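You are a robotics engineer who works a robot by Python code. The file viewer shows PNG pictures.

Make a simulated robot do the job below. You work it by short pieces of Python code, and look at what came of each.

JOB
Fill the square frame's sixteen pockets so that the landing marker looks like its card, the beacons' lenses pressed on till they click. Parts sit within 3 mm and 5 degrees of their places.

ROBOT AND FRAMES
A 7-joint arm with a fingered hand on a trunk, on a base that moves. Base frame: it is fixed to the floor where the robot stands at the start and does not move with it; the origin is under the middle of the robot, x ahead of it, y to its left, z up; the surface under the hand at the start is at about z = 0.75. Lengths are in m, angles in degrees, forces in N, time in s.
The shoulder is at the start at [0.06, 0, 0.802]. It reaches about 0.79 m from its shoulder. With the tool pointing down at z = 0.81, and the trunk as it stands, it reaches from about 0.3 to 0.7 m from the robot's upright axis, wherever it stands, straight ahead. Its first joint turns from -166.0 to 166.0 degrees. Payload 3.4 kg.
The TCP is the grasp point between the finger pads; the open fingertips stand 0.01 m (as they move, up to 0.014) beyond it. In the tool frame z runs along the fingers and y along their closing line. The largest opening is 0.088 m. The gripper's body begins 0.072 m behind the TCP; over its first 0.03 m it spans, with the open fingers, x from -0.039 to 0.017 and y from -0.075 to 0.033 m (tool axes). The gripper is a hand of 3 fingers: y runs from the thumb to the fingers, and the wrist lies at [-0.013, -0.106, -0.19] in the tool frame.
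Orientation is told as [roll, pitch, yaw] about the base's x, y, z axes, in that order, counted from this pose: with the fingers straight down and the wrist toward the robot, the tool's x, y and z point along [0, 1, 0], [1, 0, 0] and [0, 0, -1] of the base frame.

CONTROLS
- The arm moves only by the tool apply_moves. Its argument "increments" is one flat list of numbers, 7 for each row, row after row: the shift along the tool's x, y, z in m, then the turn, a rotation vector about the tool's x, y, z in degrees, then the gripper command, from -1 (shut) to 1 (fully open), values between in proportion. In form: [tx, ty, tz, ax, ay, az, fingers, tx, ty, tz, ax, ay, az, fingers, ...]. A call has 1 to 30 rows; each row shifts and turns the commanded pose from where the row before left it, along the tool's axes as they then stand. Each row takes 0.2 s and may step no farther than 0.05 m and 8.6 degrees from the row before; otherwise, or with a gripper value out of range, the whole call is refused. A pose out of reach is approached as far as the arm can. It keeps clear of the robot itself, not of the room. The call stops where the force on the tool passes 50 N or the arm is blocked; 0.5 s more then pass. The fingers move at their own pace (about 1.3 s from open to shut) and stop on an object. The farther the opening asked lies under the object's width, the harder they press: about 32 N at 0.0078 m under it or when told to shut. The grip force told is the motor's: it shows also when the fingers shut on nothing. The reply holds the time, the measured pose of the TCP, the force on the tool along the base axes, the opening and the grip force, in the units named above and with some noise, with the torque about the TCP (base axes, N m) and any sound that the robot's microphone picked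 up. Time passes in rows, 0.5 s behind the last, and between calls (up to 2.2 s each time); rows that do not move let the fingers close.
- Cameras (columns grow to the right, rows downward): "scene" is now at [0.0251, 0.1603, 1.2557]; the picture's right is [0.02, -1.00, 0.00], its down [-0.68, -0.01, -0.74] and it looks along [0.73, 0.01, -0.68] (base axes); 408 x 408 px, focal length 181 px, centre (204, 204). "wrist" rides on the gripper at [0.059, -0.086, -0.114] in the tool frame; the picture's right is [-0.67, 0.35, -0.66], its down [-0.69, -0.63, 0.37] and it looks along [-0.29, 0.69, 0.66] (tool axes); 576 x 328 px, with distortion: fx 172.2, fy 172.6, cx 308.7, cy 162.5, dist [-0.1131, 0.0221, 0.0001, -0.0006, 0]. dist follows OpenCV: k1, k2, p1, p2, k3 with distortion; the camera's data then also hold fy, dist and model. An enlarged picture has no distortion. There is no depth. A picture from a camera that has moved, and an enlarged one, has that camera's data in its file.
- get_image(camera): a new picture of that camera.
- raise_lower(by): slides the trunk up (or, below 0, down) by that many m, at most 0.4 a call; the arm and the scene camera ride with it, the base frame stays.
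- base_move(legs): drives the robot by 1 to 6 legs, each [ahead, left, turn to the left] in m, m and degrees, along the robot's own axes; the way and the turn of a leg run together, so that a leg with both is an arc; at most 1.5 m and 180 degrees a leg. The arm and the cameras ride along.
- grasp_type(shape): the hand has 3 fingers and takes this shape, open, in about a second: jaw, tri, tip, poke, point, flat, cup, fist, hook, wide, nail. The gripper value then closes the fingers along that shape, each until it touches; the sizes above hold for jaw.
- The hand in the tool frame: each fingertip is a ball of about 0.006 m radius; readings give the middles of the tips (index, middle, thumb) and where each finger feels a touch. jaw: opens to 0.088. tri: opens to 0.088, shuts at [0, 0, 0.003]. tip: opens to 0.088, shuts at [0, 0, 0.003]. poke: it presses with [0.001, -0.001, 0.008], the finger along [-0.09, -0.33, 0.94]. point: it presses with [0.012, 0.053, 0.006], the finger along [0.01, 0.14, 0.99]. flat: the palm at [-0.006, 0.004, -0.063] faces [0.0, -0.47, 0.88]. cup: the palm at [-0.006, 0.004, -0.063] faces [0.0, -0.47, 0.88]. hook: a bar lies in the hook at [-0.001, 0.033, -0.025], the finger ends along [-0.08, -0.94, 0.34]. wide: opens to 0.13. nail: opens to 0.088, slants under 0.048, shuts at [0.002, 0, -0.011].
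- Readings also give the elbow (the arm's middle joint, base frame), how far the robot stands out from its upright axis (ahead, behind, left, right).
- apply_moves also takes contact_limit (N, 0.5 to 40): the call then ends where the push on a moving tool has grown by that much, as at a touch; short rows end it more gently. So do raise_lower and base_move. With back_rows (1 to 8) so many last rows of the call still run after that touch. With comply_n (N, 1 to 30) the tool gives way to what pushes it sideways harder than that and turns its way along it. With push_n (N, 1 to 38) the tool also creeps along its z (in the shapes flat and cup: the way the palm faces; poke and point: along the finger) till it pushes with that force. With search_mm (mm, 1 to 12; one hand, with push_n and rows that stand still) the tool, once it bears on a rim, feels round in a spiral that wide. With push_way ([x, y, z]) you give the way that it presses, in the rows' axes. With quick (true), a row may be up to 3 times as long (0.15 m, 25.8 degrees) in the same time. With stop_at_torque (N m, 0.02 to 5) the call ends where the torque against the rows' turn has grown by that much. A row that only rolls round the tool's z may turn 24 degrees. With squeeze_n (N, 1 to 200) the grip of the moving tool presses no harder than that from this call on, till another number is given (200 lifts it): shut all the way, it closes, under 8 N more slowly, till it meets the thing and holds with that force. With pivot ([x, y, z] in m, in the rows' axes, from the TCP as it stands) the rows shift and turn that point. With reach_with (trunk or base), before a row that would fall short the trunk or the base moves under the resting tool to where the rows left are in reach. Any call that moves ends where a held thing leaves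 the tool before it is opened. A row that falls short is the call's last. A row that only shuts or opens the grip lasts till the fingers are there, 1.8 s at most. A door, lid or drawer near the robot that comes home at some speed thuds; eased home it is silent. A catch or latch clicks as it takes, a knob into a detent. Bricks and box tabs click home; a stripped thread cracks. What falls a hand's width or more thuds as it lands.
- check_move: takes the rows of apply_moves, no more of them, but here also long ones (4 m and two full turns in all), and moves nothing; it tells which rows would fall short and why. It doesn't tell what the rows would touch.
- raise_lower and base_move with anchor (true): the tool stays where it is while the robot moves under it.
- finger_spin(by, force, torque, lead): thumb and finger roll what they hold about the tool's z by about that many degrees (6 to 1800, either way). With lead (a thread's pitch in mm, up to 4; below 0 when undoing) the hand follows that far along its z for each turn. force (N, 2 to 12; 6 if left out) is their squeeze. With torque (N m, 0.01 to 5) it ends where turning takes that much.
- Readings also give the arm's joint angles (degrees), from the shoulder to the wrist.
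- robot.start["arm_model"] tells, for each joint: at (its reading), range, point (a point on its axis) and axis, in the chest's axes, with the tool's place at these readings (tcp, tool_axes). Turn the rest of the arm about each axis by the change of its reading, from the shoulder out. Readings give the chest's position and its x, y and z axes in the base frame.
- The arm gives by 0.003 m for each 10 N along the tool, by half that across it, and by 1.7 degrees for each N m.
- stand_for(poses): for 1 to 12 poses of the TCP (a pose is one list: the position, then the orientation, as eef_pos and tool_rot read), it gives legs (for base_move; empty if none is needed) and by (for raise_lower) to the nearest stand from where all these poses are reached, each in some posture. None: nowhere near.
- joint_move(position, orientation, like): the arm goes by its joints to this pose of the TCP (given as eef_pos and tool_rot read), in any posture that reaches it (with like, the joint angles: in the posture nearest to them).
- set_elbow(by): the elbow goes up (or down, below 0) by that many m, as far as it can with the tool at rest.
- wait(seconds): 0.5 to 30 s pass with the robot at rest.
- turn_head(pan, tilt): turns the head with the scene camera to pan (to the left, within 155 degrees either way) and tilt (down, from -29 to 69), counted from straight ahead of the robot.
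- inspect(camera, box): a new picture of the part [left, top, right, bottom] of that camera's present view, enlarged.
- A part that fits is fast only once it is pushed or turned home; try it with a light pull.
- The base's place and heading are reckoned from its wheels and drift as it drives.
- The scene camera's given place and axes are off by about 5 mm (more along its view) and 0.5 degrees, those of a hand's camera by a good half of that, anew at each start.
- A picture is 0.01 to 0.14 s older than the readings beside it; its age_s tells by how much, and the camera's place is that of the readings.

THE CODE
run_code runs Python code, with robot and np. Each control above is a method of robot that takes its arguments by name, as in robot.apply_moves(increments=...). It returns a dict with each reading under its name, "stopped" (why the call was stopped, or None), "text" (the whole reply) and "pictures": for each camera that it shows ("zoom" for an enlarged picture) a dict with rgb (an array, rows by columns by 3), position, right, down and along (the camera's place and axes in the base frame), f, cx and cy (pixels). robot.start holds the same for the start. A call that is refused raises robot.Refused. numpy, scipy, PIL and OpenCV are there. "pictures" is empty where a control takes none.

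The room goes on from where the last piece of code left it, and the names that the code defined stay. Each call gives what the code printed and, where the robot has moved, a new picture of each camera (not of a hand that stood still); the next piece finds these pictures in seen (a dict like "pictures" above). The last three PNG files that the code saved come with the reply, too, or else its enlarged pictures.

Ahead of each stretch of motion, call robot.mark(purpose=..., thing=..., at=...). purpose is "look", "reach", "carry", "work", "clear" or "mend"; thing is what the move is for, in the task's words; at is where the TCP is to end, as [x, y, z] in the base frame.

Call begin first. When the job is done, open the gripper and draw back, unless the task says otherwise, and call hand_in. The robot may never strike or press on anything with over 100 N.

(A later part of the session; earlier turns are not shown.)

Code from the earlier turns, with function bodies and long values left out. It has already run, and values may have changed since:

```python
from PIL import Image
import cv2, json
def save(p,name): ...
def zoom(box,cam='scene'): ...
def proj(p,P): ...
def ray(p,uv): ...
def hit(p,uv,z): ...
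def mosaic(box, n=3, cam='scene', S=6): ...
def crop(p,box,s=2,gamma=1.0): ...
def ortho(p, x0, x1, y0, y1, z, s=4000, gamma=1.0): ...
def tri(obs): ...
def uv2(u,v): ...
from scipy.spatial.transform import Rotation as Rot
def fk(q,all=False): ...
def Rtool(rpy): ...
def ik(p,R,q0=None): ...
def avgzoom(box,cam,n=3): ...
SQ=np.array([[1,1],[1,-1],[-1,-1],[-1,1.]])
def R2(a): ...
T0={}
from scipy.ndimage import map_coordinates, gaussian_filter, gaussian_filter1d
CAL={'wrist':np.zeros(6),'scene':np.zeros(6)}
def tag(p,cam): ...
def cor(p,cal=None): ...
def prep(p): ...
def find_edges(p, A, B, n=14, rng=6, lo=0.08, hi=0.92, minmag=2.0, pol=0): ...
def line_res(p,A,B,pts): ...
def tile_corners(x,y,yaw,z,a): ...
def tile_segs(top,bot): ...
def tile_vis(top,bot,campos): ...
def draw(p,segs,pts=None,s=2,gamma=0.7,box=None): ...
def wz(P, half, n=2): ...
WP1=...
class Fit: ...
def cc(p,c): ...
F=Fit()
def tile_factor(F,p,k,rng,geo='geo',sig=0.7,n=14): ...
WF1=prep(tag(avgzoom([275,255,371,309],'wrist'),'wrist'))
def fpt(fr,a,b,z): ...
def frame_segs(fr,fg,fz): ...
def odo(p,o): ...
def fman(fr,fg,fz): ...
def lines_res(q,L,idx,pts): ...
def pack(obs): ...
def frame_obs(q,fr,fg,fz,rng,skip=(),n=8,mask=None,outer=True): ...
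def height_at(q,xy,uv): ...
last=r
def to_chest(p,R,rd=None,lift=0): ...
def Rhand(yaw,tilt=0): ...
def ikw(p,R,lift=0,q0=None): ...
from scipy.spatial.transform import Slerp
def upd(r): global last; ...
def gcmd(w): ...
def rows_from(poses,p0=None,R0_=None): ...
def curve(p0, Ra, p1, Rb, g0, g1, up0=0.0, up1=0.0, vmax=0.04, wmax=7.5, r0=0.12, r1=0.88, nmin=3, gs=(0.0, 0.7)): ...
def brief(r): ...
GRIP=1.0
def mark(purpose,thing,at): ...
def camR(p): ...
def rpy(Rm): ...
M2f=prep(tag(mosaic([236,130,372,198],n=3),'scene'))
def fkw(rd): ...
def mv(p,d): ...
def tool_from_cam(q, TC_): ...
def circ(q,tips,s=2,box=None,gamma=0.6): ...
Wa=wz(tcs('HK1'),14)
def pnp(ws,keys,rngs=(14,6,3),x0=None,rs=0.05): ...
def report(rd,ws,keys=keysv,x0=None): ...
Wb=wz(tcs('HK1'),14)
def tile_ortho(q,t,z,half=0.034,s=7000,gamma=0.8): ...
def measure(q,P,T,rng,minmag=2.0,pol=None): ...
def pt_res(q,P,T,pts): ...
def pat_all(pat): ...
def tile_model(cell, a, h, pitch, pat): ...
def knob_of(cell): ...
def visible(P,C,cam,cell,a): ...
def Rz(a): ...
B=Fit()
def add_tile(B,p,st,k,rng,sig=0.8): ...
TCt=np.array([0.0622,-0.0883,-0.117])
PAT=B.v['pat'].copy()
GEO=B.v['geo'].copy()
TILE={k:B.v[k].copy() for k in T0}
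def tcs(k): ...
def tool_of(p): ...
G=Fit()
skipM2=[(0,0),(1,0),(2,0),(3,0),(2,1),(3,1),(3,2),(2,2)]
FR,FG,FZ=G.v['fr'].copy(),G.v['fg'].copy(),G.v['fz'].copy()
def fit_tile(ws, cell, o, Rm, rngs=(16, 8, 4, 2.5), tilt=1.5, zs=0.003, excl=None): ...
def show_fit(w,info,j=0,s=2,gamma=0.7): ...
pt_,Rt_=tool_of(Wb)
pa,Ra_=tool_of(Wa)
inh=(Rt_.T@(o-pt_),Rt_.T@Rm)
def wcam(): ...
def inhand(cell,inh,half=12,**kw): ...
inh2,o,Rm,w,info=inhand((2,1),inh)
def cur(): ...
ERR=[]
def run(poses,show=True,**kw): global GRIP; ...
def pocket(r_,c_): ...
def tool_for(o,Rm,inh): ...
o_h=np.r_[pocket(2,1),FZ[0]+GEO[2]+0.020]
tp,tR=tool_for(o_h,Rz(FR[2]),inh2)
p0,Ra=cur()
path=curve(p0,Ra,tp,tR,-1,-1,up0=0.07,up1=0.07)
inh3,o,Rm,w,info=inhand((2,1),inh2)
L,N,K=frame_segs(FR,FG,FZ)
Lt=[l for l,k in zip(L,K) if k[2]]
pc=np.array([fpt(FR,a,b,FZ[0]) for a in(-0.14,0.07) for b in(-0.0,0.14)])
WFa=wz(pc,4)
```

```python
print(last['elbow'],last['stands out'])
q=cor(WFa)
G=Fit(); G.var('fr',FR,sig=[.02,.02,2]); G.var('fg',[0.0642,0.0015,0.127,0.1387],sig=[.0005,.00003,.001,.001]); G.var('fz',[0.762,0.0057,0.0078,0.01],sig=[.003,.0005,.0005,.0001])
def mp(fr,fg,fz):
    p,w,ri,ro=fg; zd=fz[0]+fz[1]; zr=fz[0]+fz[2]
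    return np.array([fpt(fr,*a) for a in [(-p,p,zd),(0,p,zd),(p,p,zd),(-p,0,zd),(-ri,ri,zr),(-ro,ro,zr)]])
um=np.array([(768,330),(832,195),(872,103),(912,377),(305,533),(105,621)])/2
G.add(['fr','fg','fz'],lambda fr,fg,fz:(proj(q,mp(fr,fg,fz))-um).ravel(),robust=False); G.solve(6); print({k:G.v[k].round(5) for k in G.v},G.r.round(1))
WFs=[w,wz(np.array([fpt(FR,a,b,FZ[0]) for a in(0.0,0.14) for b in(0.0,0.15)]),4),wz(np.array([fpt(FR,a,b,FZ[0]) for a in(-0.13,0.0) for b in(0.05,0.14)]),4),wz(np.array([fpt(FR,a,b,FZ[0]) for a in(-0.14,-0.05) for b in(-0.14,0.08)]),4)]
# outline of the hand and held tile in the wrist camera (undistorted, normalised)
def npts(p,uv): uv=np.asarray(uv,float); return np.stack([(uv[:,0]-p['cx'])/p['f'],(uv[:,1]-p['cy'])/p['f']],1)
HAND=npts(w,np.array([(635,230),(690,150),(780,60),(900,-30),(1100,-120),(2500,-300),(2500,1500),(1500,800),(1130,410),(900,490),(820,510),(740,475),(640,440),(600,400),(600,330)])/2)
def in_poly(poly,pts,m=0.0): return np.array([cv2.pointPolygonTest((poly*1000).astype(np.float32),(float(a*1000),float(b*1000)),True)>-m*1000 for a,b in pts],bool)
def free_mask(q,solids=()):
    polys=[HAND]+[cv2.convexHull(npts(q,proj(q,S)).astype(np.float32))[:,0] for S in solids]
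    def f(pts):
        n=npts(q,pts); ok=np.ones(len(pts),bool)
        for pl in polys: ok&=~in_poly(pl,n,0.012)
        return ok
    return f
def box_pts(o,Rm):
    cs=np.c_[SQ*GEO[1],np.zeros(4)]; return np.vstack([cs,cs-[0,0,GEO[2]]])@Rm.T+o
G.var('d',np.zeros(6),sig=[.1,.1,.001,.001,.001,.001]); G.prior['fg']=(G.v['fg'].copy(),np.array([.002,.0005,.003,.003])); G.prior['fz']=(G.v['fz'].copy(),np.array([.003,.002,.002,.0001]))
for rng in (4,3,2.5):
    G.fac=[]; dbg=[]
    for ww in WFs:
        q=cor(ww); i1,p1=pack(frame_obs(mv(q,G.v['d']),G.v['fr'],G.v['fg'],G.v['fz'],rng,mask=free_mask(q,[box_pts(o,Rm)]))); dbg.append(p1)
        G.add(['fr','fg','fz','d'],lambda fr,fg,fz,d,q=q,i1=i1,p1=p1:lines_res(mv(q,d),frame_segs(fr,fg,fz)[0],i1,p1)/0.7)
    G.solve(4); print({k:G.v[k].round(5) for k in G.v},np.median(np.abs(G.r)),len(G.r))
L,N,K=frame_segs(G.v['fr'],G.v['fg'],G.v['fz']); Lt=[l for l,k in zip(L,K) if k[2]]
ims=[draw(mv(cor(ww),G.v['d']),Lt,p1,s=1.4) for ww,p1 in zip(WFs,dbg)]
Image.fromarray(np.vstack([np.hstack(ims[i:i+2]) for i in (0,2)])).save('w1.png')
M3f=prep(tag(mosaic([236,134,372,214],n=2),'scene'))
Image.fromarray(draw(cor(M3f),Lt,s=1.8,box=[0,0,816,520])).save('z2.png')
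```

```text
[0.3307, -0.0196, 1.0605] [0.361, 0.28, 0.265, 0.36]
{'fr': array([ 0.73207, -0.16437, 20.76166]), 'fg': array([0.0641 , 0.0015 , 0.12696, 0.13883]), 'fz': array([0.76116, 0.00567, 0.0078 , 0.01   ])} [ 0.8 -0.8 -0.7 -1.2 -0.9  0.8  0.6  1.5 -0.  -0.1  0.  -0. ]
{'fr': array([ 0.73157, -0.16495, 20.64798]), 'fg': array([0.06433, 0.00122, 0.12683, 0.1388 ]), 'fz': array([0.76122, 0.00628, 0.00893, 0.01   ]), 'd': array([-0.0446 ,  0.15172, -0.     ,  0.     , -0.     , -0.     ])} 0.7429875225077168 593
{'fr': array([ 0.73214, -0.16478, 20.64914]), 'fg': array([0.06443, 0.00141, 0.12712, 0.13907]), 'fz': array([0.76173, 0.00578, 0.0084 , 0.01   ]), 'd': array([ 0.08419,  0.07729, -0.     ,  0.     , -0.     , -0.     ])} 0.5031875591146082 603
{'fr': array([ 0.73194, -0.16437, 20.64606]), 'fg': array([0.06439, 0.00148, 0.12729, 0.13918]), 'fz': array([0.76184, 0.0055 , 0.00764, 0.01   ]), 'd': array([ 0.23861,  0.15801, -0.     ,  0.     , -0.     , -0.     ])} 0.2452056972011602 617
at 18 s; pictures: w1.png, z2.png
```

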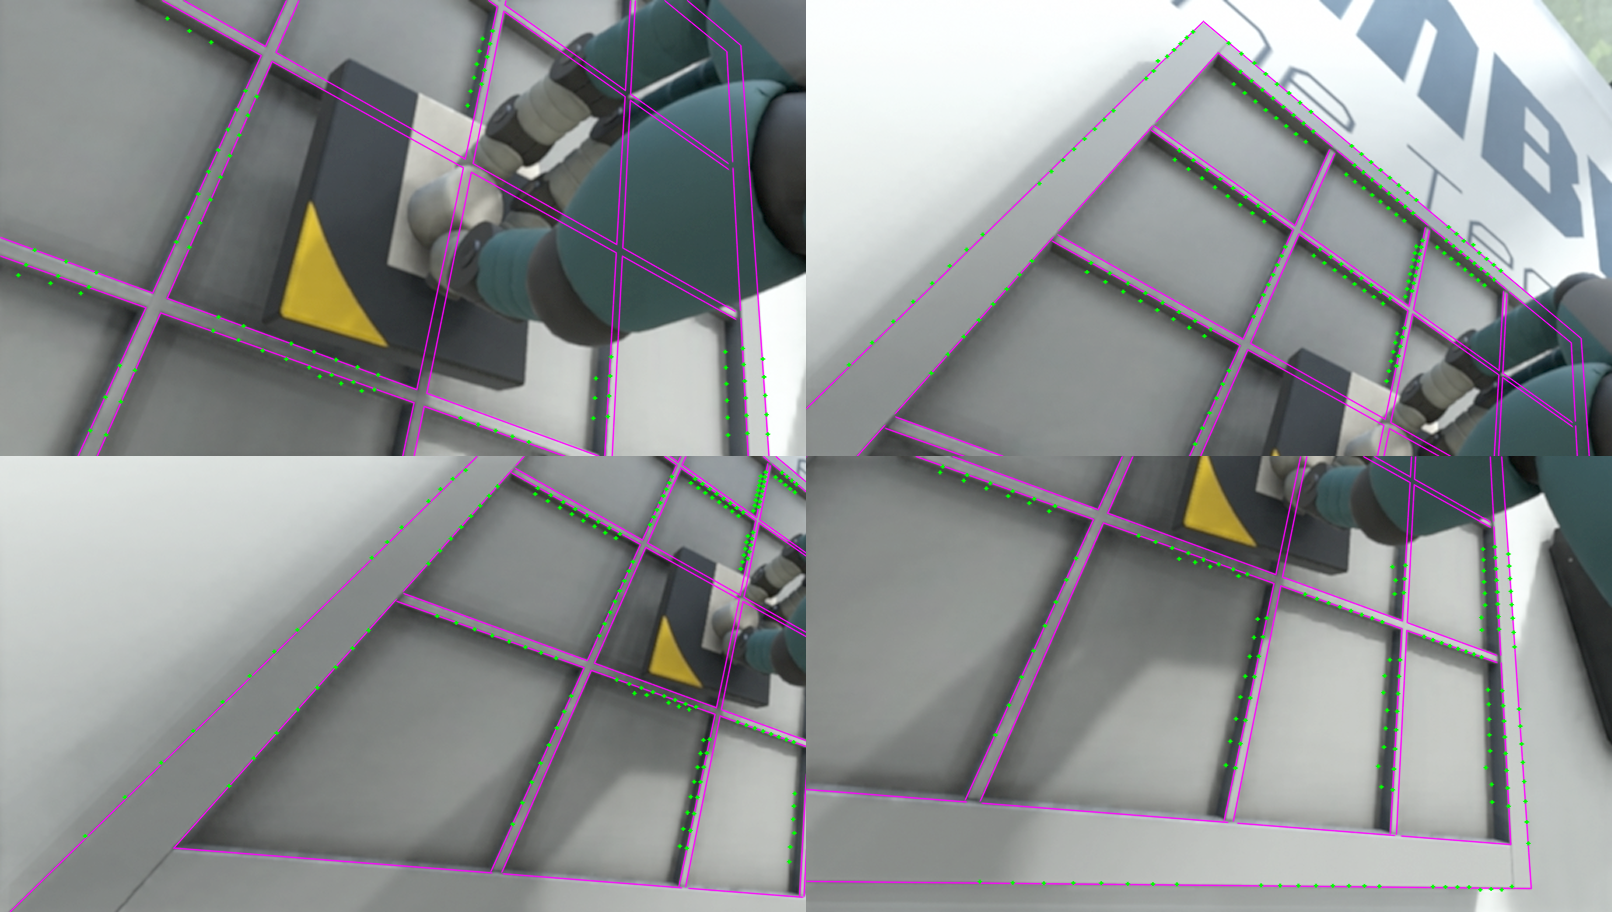

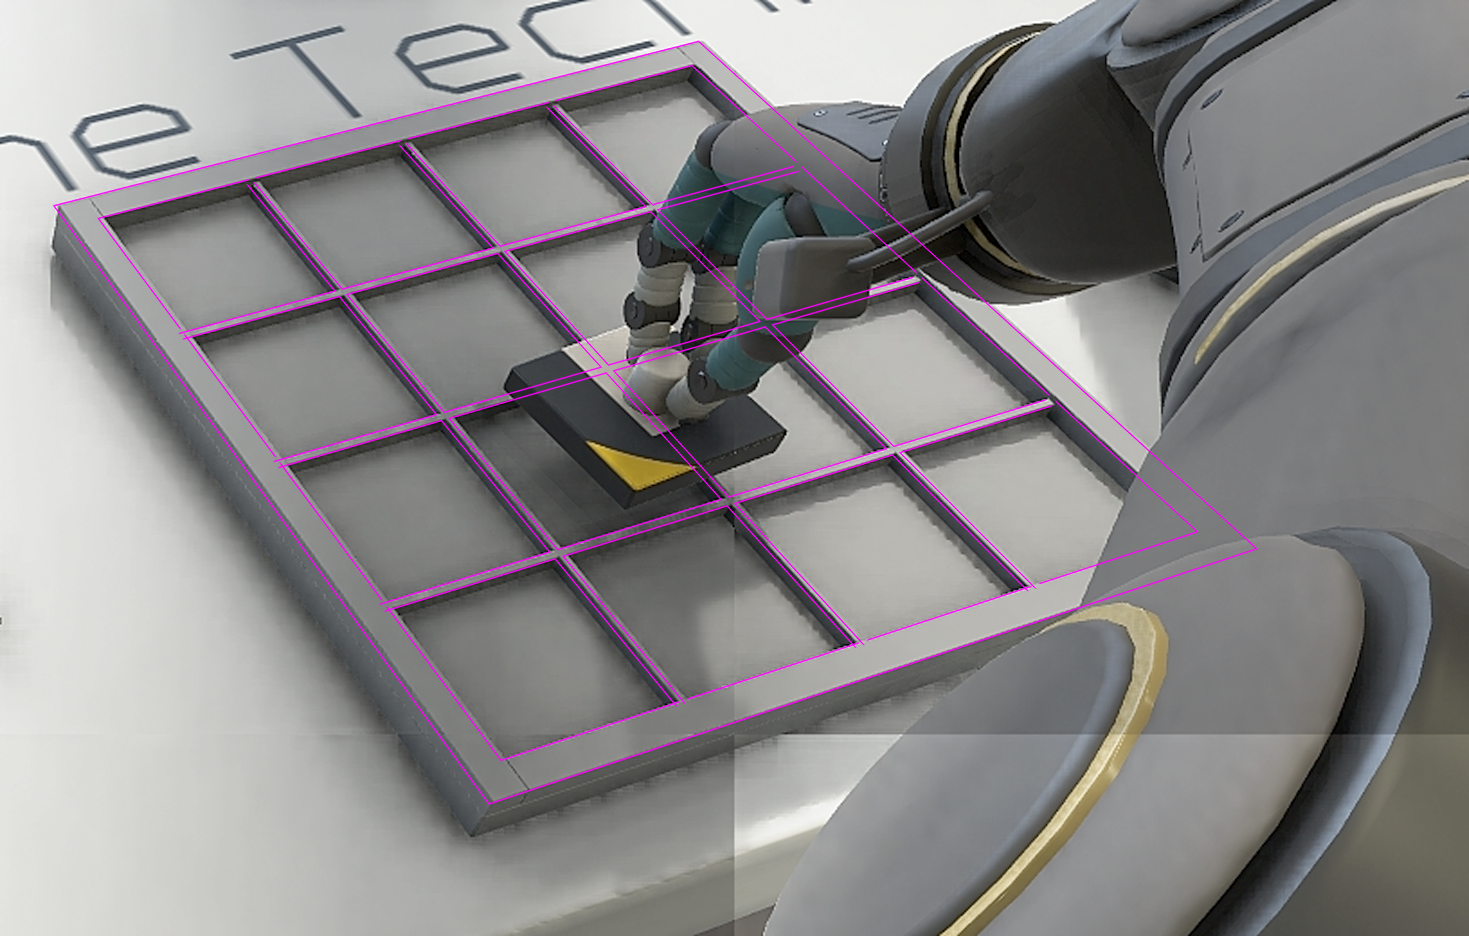

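```python
FR,FG,FZ=G.v['fr'].copy(),G.v['fg'].copy(),G.v['fz'].copy(); DF=G.v['d'].copy()
PLACED={}
def placed_solids():
    out=[]
    for cell,(o_,R_) in PLACED.items():
        out.append(box_pts(o_,R_)); rk,hk=knob_of(cell); t=np.linspace(0,2*np.pi,12)
        if len(PLACED[cell])==2 and cell in LENSED: rk,hk=0.018,0.042
        out.append(np.vstack([np.c_[rk*np.cos(t),rk*np.sin(t),np.full(12,z)] for z in (0,hk)])+o_)
    return out
LENSED=set()
def frame_views(cell):
    # enlargements of the frame round a pocket
    w0=cor(wcam()); c=np.r_[pocket(*cell),FZ[0]]; out=[]
    cells=[(i,j) for i in range(4) for j in range(4)]
    uv={k:proj(w0,np.r_[pocket(*k),FZ[0]]) for k in cells}
    for box in ([215,95,385,190],[150,150,290,235],[200,215,380,320],[90,215,250,320]):
        if any(box[0]-15<u[0]<box[2]+15 and box[1]-15<u[1]<box[3]+15 for u in uv.values()): out.append(prep(tag(avgzoom(box,'wrist',1),'wrist')))
    return out
def frame_fix(ws,solids,d0,rngs=(8,5,3,2.5),rs=0.15):
    # camera offset that makes the pictures fit the frame and the tiles already set
    L=frame_segs(FR,FG,FZ)[0]; d=d0.copy(); sol=list(solids)+placed_solids()
    for rng in rngs:
        G=Fit(); G.var('d',d,mean=np.r_[d0[:3],0,0,0],sig=[rs,rs,rs,4,4,3] if rng<4 else [.02,.02,.02,4,4,1.5]); dbg=[]
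        for ww in ws:
            q=cor(ww); qm=mv(q,d); obs=frame_obs(qm,FR,FG,FZ,rng,mask=free_mask(qm,sol))
            if not obs: dbg.append(np.zeros((0,2))); continue
            i1,p1=pack(obs); dbg.append(p1)
            G.add(['d'],lambda d,q=q,i1=i1,p1=p1:lines_res(mv(q,d),L,i1,p1)/max(0.7,rng/4))
        G.solve(5); d=G.v['d']
    return d,dict(res=np.median(np.abs(G.r))*0.7,n=len(G.r),sd=G.sd['d'],pts=dbg)
def look_place(cell,inh,d0,pic=True,rngs=(8,5,3,2.5),trng=(16,8,4,2.5)):
    inh,o,Rm,w,info=inhand(cell,inh,rngs=trng)
    ws=[w]+frame_views(cell)
    d,fi=frame_fix(ws,[box_pts(o,Rm)],d0,rngs)
    pt,Rt=tool_from_cam(mv(cor(w),d),TCt); of=pt+Rt@inh[0]; Rf=Rt@inh[1]
    loc=R2(-FR[2])@(of[:2]-pocket(*cell)); eul=Rot.from_matrix(Rz(-FR[2])@Rf).as_euler('xyz',degrees=True)
    print('frame fix',d.round(2),'res',round(fi['res'],2),fi['n'],fi['sd'].round(2))
    print('  tile vs pocket mm',(loc*1000).round(2),'bottom over floor',round((of[2]-GEO[2]-FZ[0])*1000,2),'deg',eul.round(2))
    if pic:
        L,N,K=frame_segs(FR,FG,FZ); Lt=[l for l,k in zip(L,K) if k[2]]
        ims=[draw(mv(cor(ww),d),Lt,p1,s=1.2) for ww,p1 in zip(ws,fi['pts'])][:4]
        for uv in proj(cor(w),info['P']): cv2.circle(ims[0],tuple(int(v) for v in ((uv*1.2-0.5)*16).round()),14,(0,255,255),-1,cv2.LINE_AA,4)
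        while len(ims)<4: ims.append(ims[0]*0)
        Image.fromarray(np.vstack([np.hstack(ims[i:i+2]) for i in (0,2)])).save('w1.png')
    return dict(inh=inh,d=d,pt=pt,Rt=Rt,o=of,R=Rf,loc=loc,eul=eul,h=of[2]-GEO[2]-FZ[0],w=w,cell=cell)
def aim(S,h,off=(0,0)):
    # tool pose (in the readings' world) that puts the tile's bottom h over the pocket's floor
    tp,tR=tool_for(np.r_[pocket(*S['cell'])+off,FZ[0]+GEO[2]+h],Rz(FR[2]),S['inh'])
    p0,Ra=tool_of(S['w']); A=Ra@S['Rt'].T
    return p0+A@(tp-S['pt']),A@tR
S=look_place((2,1),inh3,DF,pic=False)
tp,tR=aim(S,0.0085); p0,Ra=cur(); sl=Slerp([0,1],Rot.from_matrix([Ra,tR]))
path=[(p0+(tp-p0)*np.array([a,a,b]),sl(a).as_matrix(),-1.0) for a,b in((0.5,0.2),(1,0.6),(1,1),(1,1))]
mark('carry','black centre tile',tp); r=run(path)
S=look_place((2,1),S['inh'],S['d'])
```

```text
tile [ 0.6932 -0.1573  0.7919] [ 0.18  0.09 25.1 ] in tool [0.0051 0.0017 0.0126] turn vs guess [-0.    0.29 -0.11] res 0.27 131 [0.18 0.17 0.1  0.11 0.07 0.18]
frame fix [ 0.21  0.18 -0.    0.14  0.12 -0.04] res 0.17 433 [0.02 0.02 0.02 0.06 0.07 0.09]
  tile vs pocket mm [ -1.59 -11.27] bottom over floor 20.1 deg [0.44 0.16 4.46]
t: 19.0 | eef_pos: [0.688, -0.1505, 0.7941] | tool_rot: [1.2, -1.1, 0.6] | wrist_force: [-0.3, 1.2, -0.4] | torque: [0.01, -0.01, 0.0] | width: 0.0025 | gripper_force: 5.2 | joint angles: [-17.8, -11.7, -72.2, 114.5, 18.2, 39.7, -47.4] | chest position: [0.2742, 0.0161, 0.801]
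    fingertips: [[0.0046, 0.0118, 0.0028], [-0.0089, -0.0025, 0.0017], [-0.001, -0.0096, 0.0031]]
    touch: [[0.0063, 0.0075, 0.0029], -, [0.0018, -0.0064, 0.0032]]
    joints allow a turn about the tool's z of: [180.0, -120.0]
    at [ 0.6882 -0.1494  0.7927] miss mm [-0.63  2.17  0.04] deg [ 0.35 -0.28  0.21]
tile [ 0.6897 -0.1435  0.7811] [-0.26 -1.56 22.8 ] in tool [0.0057 0.0013 0.0117] turn vs guess [-1.05  0.22 -1.96] res 0.5 131 [0.18 0.18 0.11 0.11 0.08 0.19]
frame fix [ 0.14  0.14  0.06  0.92  0.03 -0.02] res 0.18 451 [0.02 0.02 0.01 0.05 0.05 0.06]
  tile vs pocket mm [0.82 2.47] bottom over floor 9.47 deg [-0.07 -1.49  2.21]
at 19 s; pictures: scene, wrist, w1.png
```

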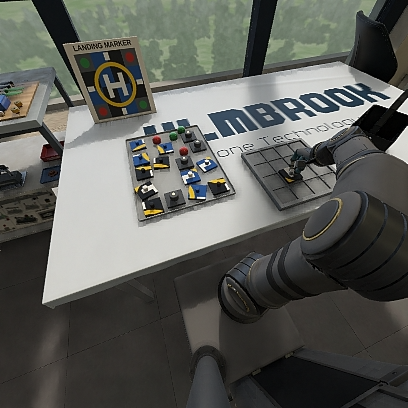

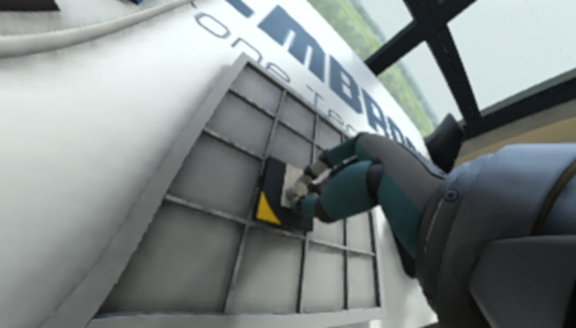

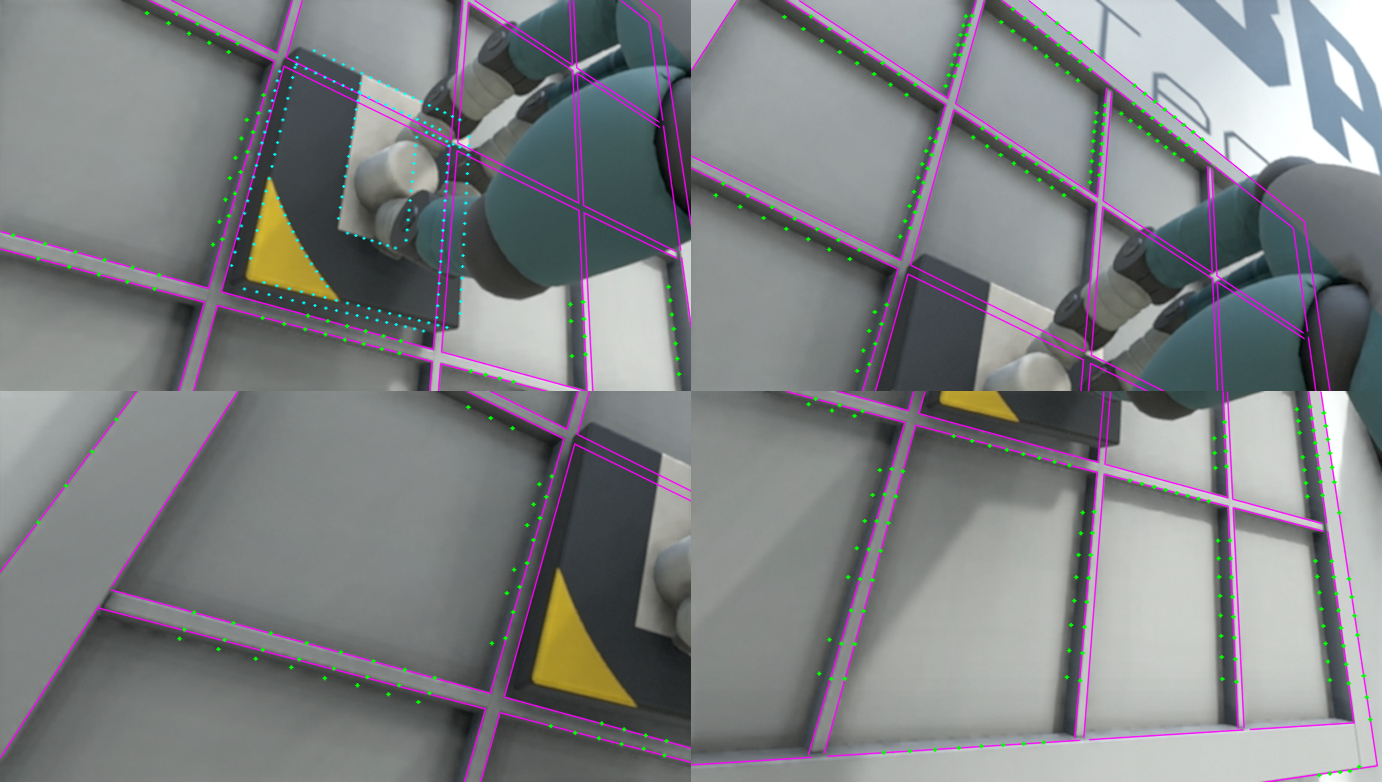

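```python
tp,tR=aim(S,0.0085); p0,Ra=cur()
c=p0+Ra@S['inh'][0]; Ex=Rz(-1.0); tR=Ex@tR
oc=tp+ (Rz(1.0)@tR)@S['inh'][0]; tp=oc-tR@S['inh'][0]
print((tp-p0).round(4))
path=[(tp+[0,0,z],tR,-1.0) for z in (0,-0.001,-0.0045,-0.009)]
mark('carry','black centre tile',path[-1][0]); r=run(path,contact_limit=4)
S=look_place((2,1),S['inh'],S['d'])
```

```text
[ 0.0001 -0.0024 -0.0009]
t: 20.6 | eef_pos: [0.6875, -0.1524, 0.7886] | tool_rot: [0.6, 0.4, -2.9] | wrist_force: [-2.3, -1.9, 0.5] | torque: [0.0, 0.01, 0.03] | width: 0.0003 | gripper_force: 7.2 | joint angles: [-15.8, -9.2, -70.2, 114.8, 17.3, 38.5, -43.5] | chest position: [0.274, 0.016, 0.801]
    fingertips: [[0.0054, 0.0113, 0.0035], [-0.01, -0.0032, 0.0021], [-0.001, -0.0096, 0.0031]]
    touch: [[0.0051, 0.0075, 0.0041], -, [0.0011, -0.0068, 0.0031]]
    joints allow a turn about the tool's z of: [170.0, -120.0]
    stopped in row 4: the force on the tool changed by as much as was asked; the commanded pose now lies on the row's line, as far along as the tool got
    at [ 0.6889 -0.1515  0.7865] miss mm [0.61 0.33 3.67] deg [-0.14  0.3  -0.05]
tile [ 0.6893 -0.145   0.7767] [ 2.75  1.75 19.71] in tool [0.0064 0.0002 0.0099] turn vs guess [ 2.53  2.16 -0.12] res 0.32 135 [0.18 0.16 0.11 0.1  0.08 0.18]
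frame fix [ 0.15  0.06  0.07  0.58 -0.23 -0.28] res 0.21 412 [0.02 0.02 0.01 0.05 0.06 0.06]
  tile vs pocket mm [-0.32  1.  ] bottom over floor 4.83 deg [ 2.91  1.76 -0.86]
at 21 s; pictures: scene, wrist, w1.png
```

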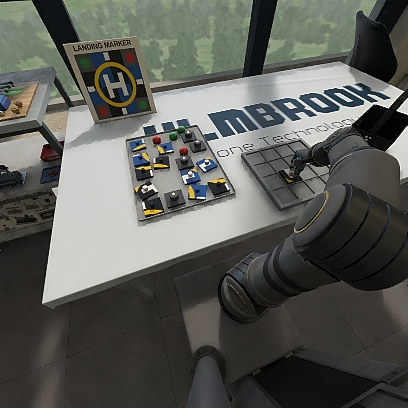

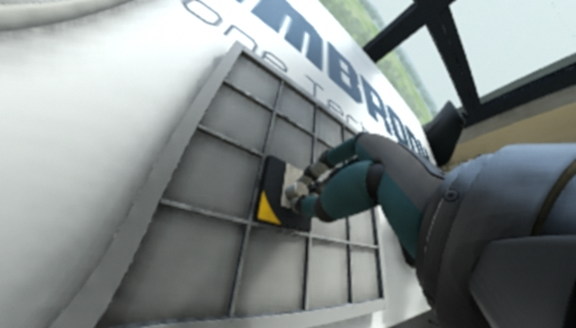

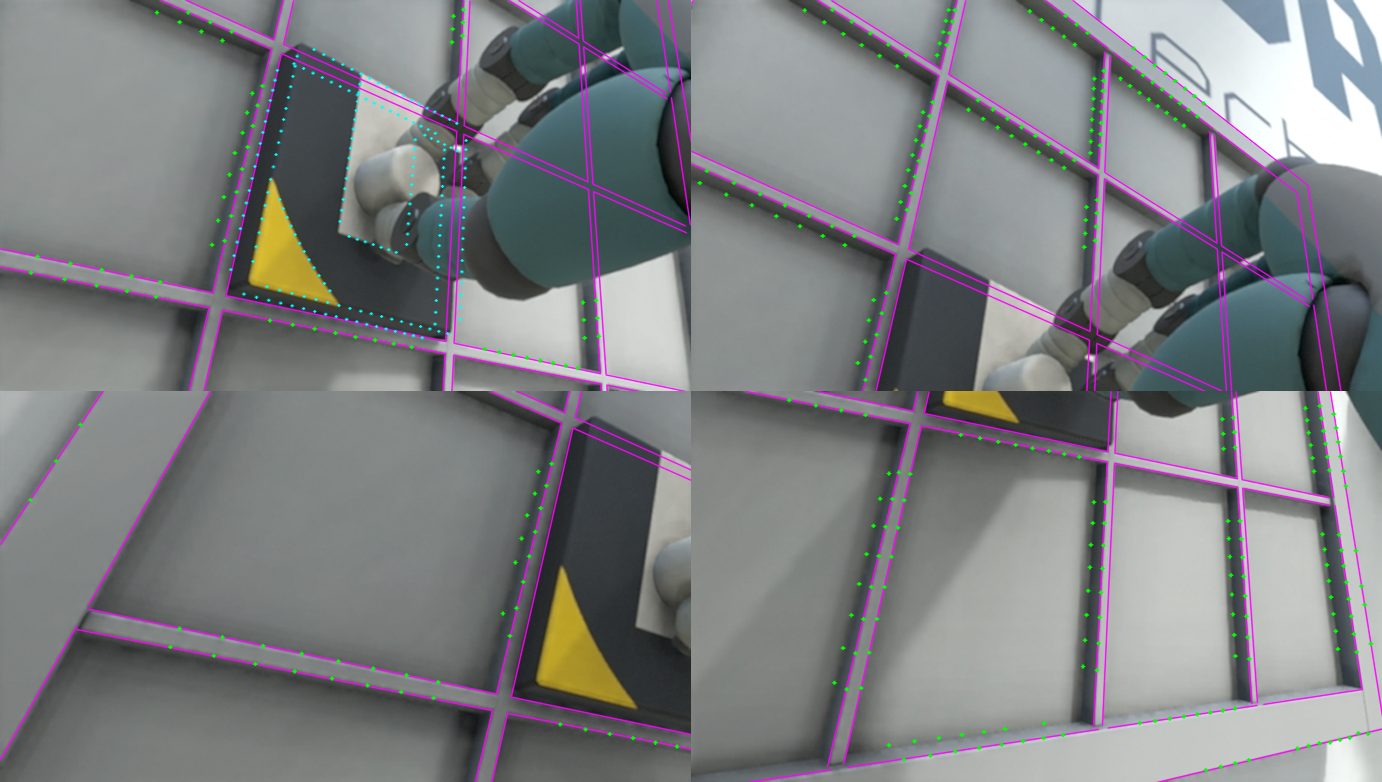

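```python
p0,Ra=cur(); dxy=R2(FR[2])@np.array([0.0004,-0.0017])
path=[(p0+np.r_[dxy,z],Ra,-1.0) for z in (0.0005,0.0005,-0.002,-0.0048)]
mark('carry','black centre tile',path[-1][0]); r=run(path,contact_limit=4)
S=look_place((2,1),S['inh'],S['d'])
```

```text
t: 22.1 | eef_pos: [0.689, -0.1544, 0.7875] | tool_rot: [0.6, 0.4, -2.9] | wrist_force: [-1.9, -0.7, 2.5] | torque: [-0.01, 0.0, 0.02] | width: 0.0007 | gripper_force: 12.2 | joint angles: [-16.5, -8.6, -71.4, 114.6, 18.4, 38.6, -44.6] | chest position: [0.274, 0.0161, 0.801]
    fingertips: [[0.0041, 0.0112, 0.0031], [-0.0092, -0.0036, 0.0013], [-0.0001, -0.0098, 0.0027]]
    touch: [[0.0049, 0.0077, 0.0042], -, [0.0024, -0.0067, 0.0037]]
    joints allow a turn about the tool's z of: [170.0, -120.0]
    stopped in row 4: the force on the tool changed by as much as was asked; the commanded pose now lies on the row's line, as far along as the tool got
    at [ 0.6893 -0.1525  0.7855] miss mm [-0.57  0.5   3.74] deg [-0.02 -0.08  0.13]
tile [ 0.6893 -0.1449  0.7762] [ 2.56  1.56 20.21] in tool [ 0.0074 -0.0003  0.0094] turn vs guess [-0.16 -0.08 -0.37] res 0.33 132 [0.17 0.16 0.1  0.1  0.07 0.18]
frame fix [ 0.21  0.1  -0.03  0.55 -0.43  0.46] res 0.18 402 [0.02 0.02 0.01 0.05 0.06 0.06]
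  tile vs pocket mm [-0.54  0.95] bottom over floor 4.98 deg [ 2.79  1.58 -0.46]
at 22 s; pictures: scene, wrist, w1.png
```

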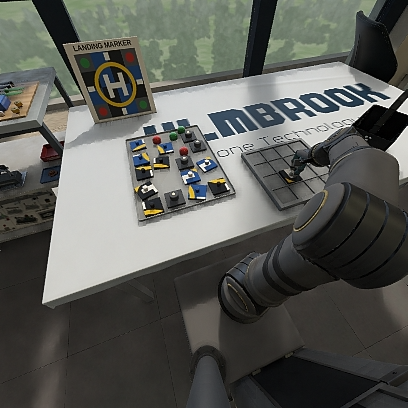

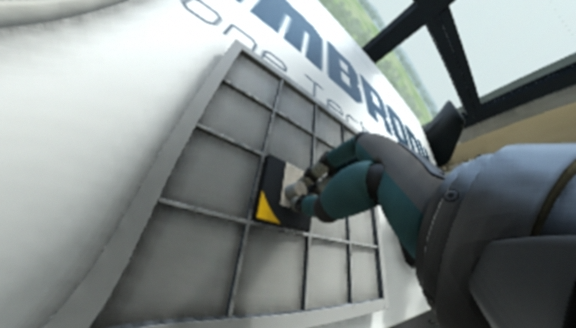

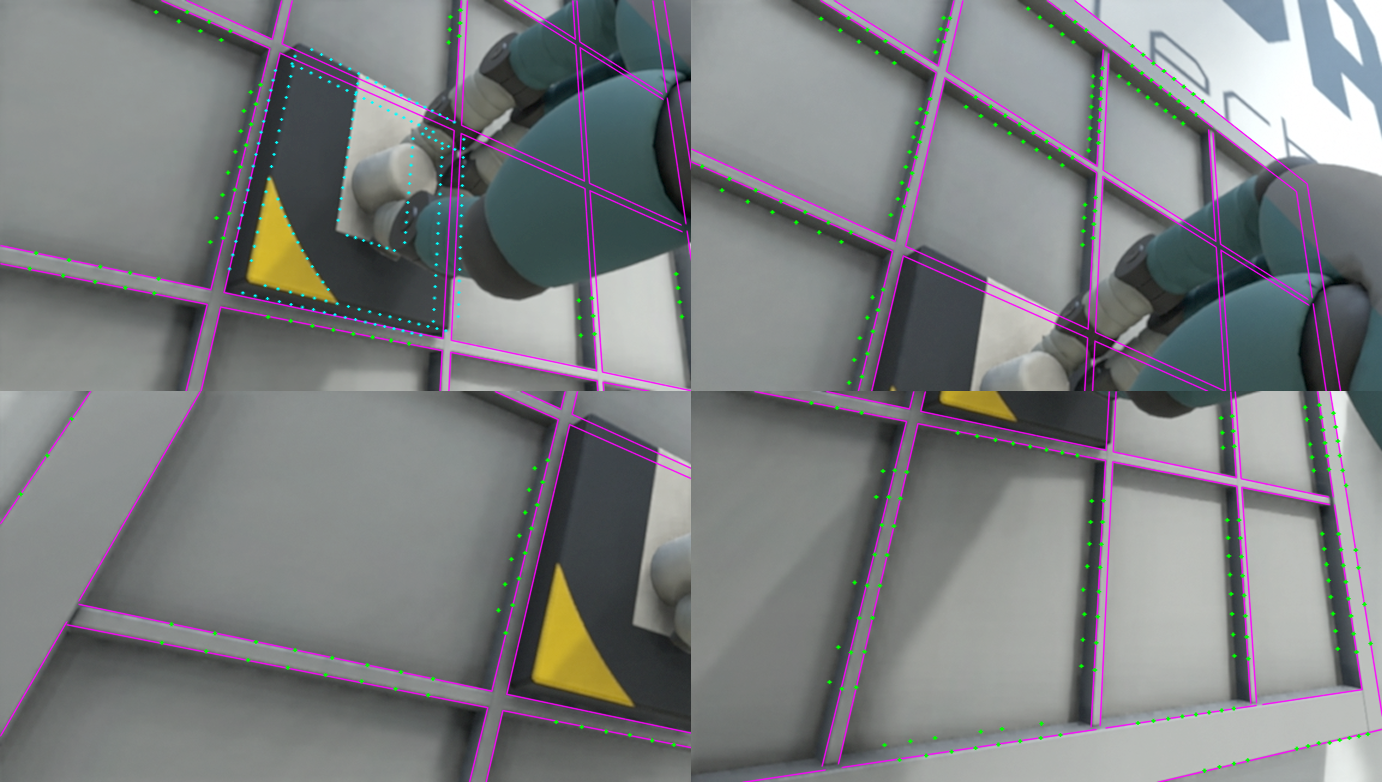

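```python
p0,Ra=cur(); dxy=R2(FR[2])@np.array([0.0,-0.002])
path=[(p0+np.r_[dxy*a,z],Ra,-1.0) for a,z in ((0,0.002),(1,0.002),(1,0.001),(1,-0.0015),(1,-0.0048))]
mark('mend','black centre tile',path[-1][0]); r=run(path,contact_limit=4)
S=look_place((2,1),S['inh'],S['d'])
```

```text
t: 23.8 | eef_pos: [0.6901, -0.1576, 0.7866] | tool_rot: [0.5, 0.3, -2.8] | wrist_force: [-1.5, -5.9, 2.6] | torque: [-0.02, 0.03, -0.01] | width: 0.0007 | gripper_force: 12.1 | joint angles: [-18.0, -7.3, -73.9, 114.0, 20.7, 38.8, -46.6] | chest position: [0.2756, 0.0153, 0.8012]
    fingertips: [[0.0036, 0.0065, 0.0019], [-0.0094, -0.0038, 0.0004], [-0.0002, -0.006, 0.002]]
    touch: [[0.0069, 0.004, 0.0018], -, [0.0009, -0.0052, 0.0035]]
    joints allow a turn about the tool's z of: [170.0, 0.0]
    stopped in row 5: the force on the tool changed by as much as was asked; the commanded pose now lies on the row's line, as far along as the tool got
    at [ 0.6912 -0.1557  0.785 ] miss mm [ 1.2  -1.4   4.32] deg [-0.02 -0.14 -0.16]
tile [ 0.6894 -0.1443  0.7773] [ 2.8   1.72 21.  ] in tool [ 0.0113 -0.0023  0.0079] turn vs guess [ 0.39  0.17 -0.94] res 0.57 114 [0.25 0.18 0.14 0.1  0.08 0.2 ]
frame fix [ 0.14  0.2  -0.01  0.31 -0.83  0.03] res 0.22 407 [0.02 0.02 0.01 0.05 0.05 0.07]
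  tile vs pocket mm [-0.81  1.15] bottom over floor 5.57 deg [3.01 1.85 0.35]
at 24 s; pictures: scene, wrist, w1.png
```

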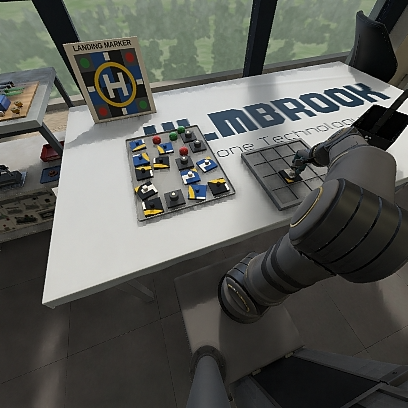

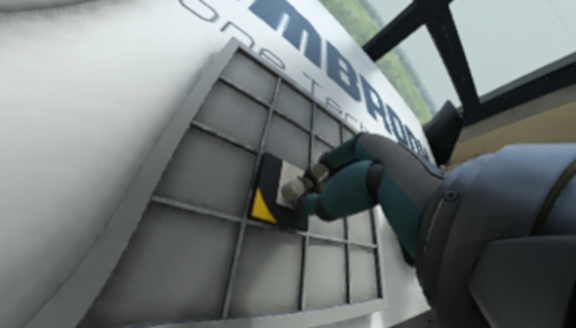

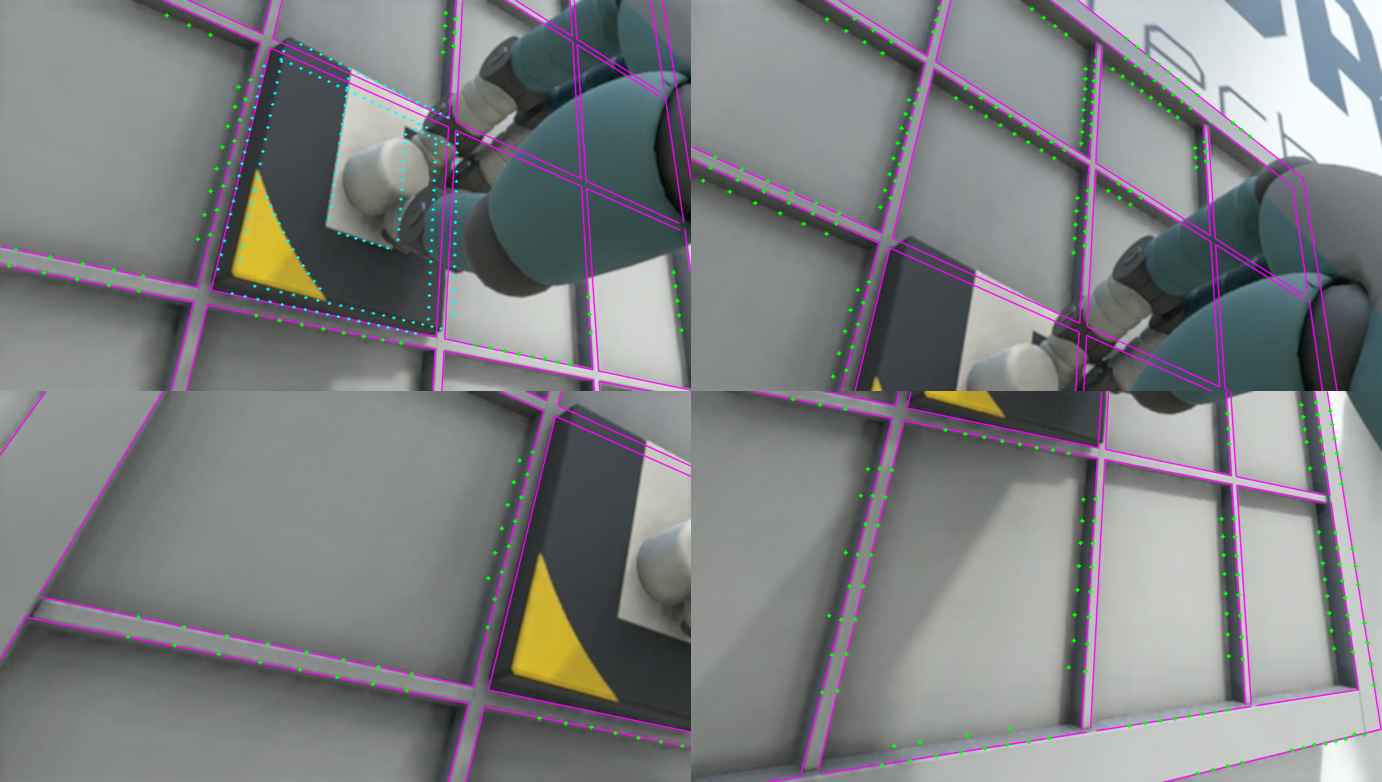

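```python
p0,Ra=cur(); oT=S['o'].copy(); RT=S['R'].copy()
Rg=Rhand(-3.0); tp=np.r_[oT[:2]-S['d'][3:5]/1000,p0[2]+0.025]
mark('mend','black centre tile',tp)
g=gcmd(0.036)
r=run([(p0+[0,0,0.002],Ra,g),(p0+[0,0,0.004],Ra,g),(p0+[0,0,0.007],Ra,g),((p0+tp)/2+[0,0,0.004],Rg,g),(tp,Rg,g)],squeeze_n=14)
r=upd(robot.grasp_type(shape='tip')); GRIP=1.0; brief(r)
pt_,Rt_=cur()
S=look_place((2,1),(Rt_.T@(oT-S['d'][3:]/1000-pt_),Rt_.T@RT),S['d'])
```

```text
t: 25.3 | eef_pos: [0.6878, -0.1432, 0.8096] | tool_rot: [0.0, 0.3, -2.9] | wrist_force: [-0.2, 0.8, 0.1] | torque: [-0.03, -0.01, 0.03] | width: 0.0361 | gripper_force: 0.0 | joint angles: [-10.1, -12.9, -61.1, 113.6, 9.5, 40.7, -35.5] | chest position: [0.2756, 0.0158, 0.8012]
    fingertips: [[0.0056, 0.0243, 0.0029], [-0.0087, 0.0241, 0.0029], [0.0006, -0.0249, 0.0023]]
    joints allow a turn about the tool's z of: [170.0, -110.0]
    at [ 0.6875 -0.1428  0.8078] miss mm [-1.49  1.15 -2.15] deg [0.16 0.26 0.05]
t: 26.2 | eef_pos: [0.6878, -0.1431, 0.8095] | tool_rot: [0.1, 0.3, -2.8] | wrist_force: [0.2, -0.3, -0.3] | torque: [0.03, -0.02, -0.03] | width: 0.0813 | gripper_force: 0.1 | joint angles: [-10.1, -12.8, -61.2, 113.6, 9.6, 40.7, -35.5] | chest position: [0.2757, 0.0158, 0.8013]
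    fingertips: [[-0.0003, 0.0481, 0.0026], [-0.008, -0.0025, -0.0371], [-0.0001, -0.0496, 0.0016]]
tile [ 0.6871 -0.142   0.7768] [ 4.32  1.99 18.63] in tool [ 0.0007 -0.0004  0.0309] turn vs guess [0.63 1.17 2.41] res 0.43 90 [0.2  0.24 0.12 0.12 0.1  0.27]
frame fix [0.09 0.09 0.08 0.78 0.49 0.89] res 0.15 381 [0.02 0.02 0.01 0.06 0.06 0.06]
  tile vs pocket mm [-0.95  5.14] bottom over floor 6.15 deg [ 4.44  2.05 -1.93]
at 26 s; pictures: scene, wrist, w1.png
```

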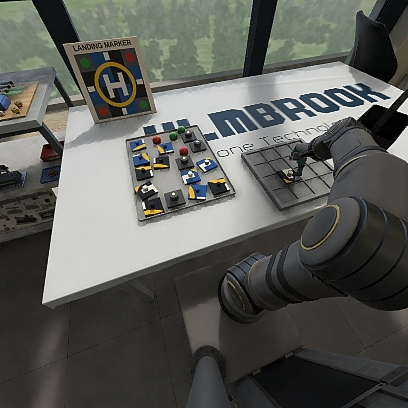

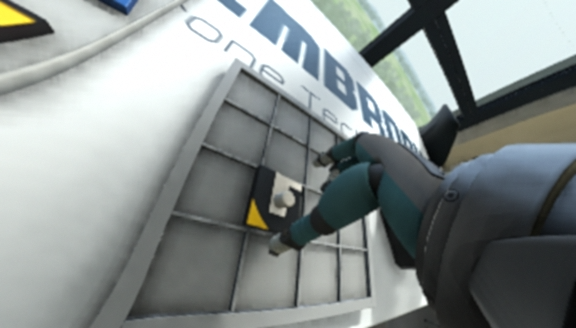

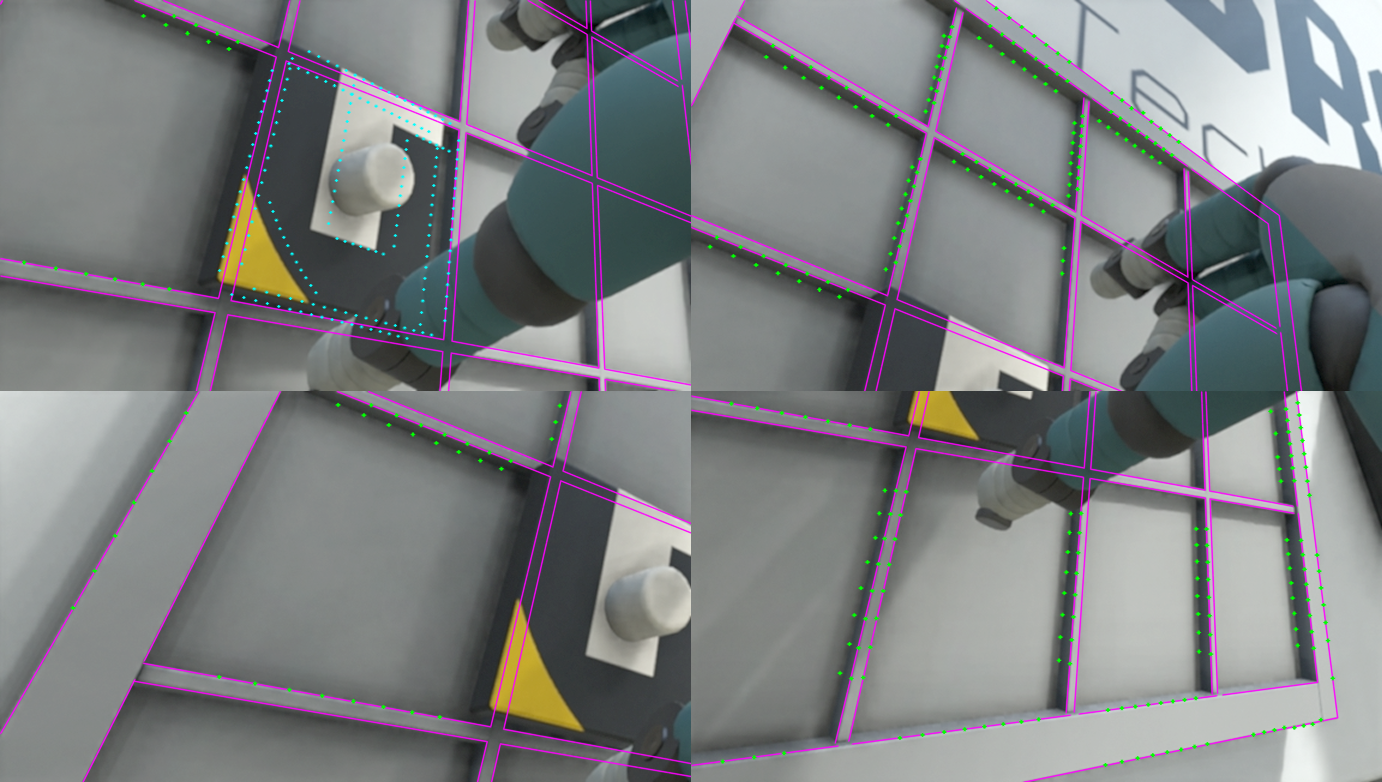

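```python
def grads(q,sg=1.6):
    key='gr%.1f'%sg
    if key not in q:
        q[key]=[(gaussian_filter(ch,sg,order=(0,1)),gaussian_filter(ch,sg,order=(1,0))) for ch in q['fl']]
    return q[key]
def coarse(w,cell,o,Rm,span=0.010,step=0.001,yaws=(-6,-3,0,3,6),dzs=(0,)):
    P,T,C=tile_model(cell,GEO[1],GEO[2],GEO[3],PAT); q=cor(w); gr=grads(q)
    I=np.where(visible(P,C,Rm.T@(q['position']-o),cell,GEO[1]))[0]; P,T,C=P[I],T[I],C[I]
    g=np.arange(-span,span+1e-9,step); D=np.stack(np.meshgrid(g,g,np.array(dzs,float),indexing='ij'),-1).reshape(-1,3); best=(-1,)
    for y in yaws:
        R1=Rz(y)@Rm; Pw=P@R1.T+o; Tw=T@R1.T
        d=proj(q,Pw+Tw*1e-4)-proj(q,Pw); d/=np.linalg.norm(d,axis=1,keepdims=True)
        uv=proj(q,Pw[None]+D[:,None])-0.5; s=0
        for gx,gy in gr:
            s=s+(map_coordinates(gx,[uv[...,1],uv[...,0]],order=1)*-d[:,1]+map_coordinates(gy,[uv[...,1],uv[...,0]],order=1)*d[:,0])**2
        s=np.sqrt(s/3); sc_=(s/(s+4)).sum(1); j=sc_.argmax()
        if sc_[j]>best[0]: best=(sc_[j],o+D[j],R1)
    return best[1],best[2]
def inhand(cell,inh,half=12,search=0.006,yaws=(-6,-3,0,3,6),rngs=(6,4,3,2.5),quiet=False,**kw):
    pt_,Rt_=tool_of(wcam()); o=pt_+Rt_@inh[0]; Rm=Rt_@inh[1]
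    w=wz(box_pts(o,Rm),half)
    if search: o,Rm=coarse(w,cell,o,Rm,search,yaws=yaws)
    o,Rm,info=fit_tile([w],cell,o,Rm,rngs=rngs,**kw)
    o,Rm,info=fit_tile([w],cell,o,Rm,rngs=(3,2.5),**kw)
    new=(Rt_.T@(o-pt_),Rt_.T@Rm)
    if not quiet: print('tile',o.round(4),Rot.from_matrix(Rm).as_euler('xyz',degrees=True).round(2),'in tool',new[0].round(4),'turn vs guess',np.degrees(Rot.from_matrix(new[1]@inh[1].T).as_rotvec()).round(2),'res',round(info['res'],2),info['n'],info['sd'].round(2))
    return new,o,Rm,w,info
S=look_place((2,1),S['inh'],S['d'],trng=(6,4,3,2.5))
```

```text
tile [ 0.6855 -0.1378  0.7774] [ 4.06  2.25 18.85] in tool [ 0.0048 -0.0022  0.0303] turn vs guess [ 0.14 -0.34 -0.22] res 0.35 130 [0.16 0.18 0.1  0.11 0.08 0.22]
frame fix [0.09 0.1  0.08 0.81 0.51 0.9 ] res 0.15 384 [0.02 0.02 0.01 0.06 0.06 0.06]
  tile vs pocket mm [-1.    9.66] bottom over floor 6.79 deg [ 4.17  2.32 -1.72]
at 26 s; pictures: w1.png
```

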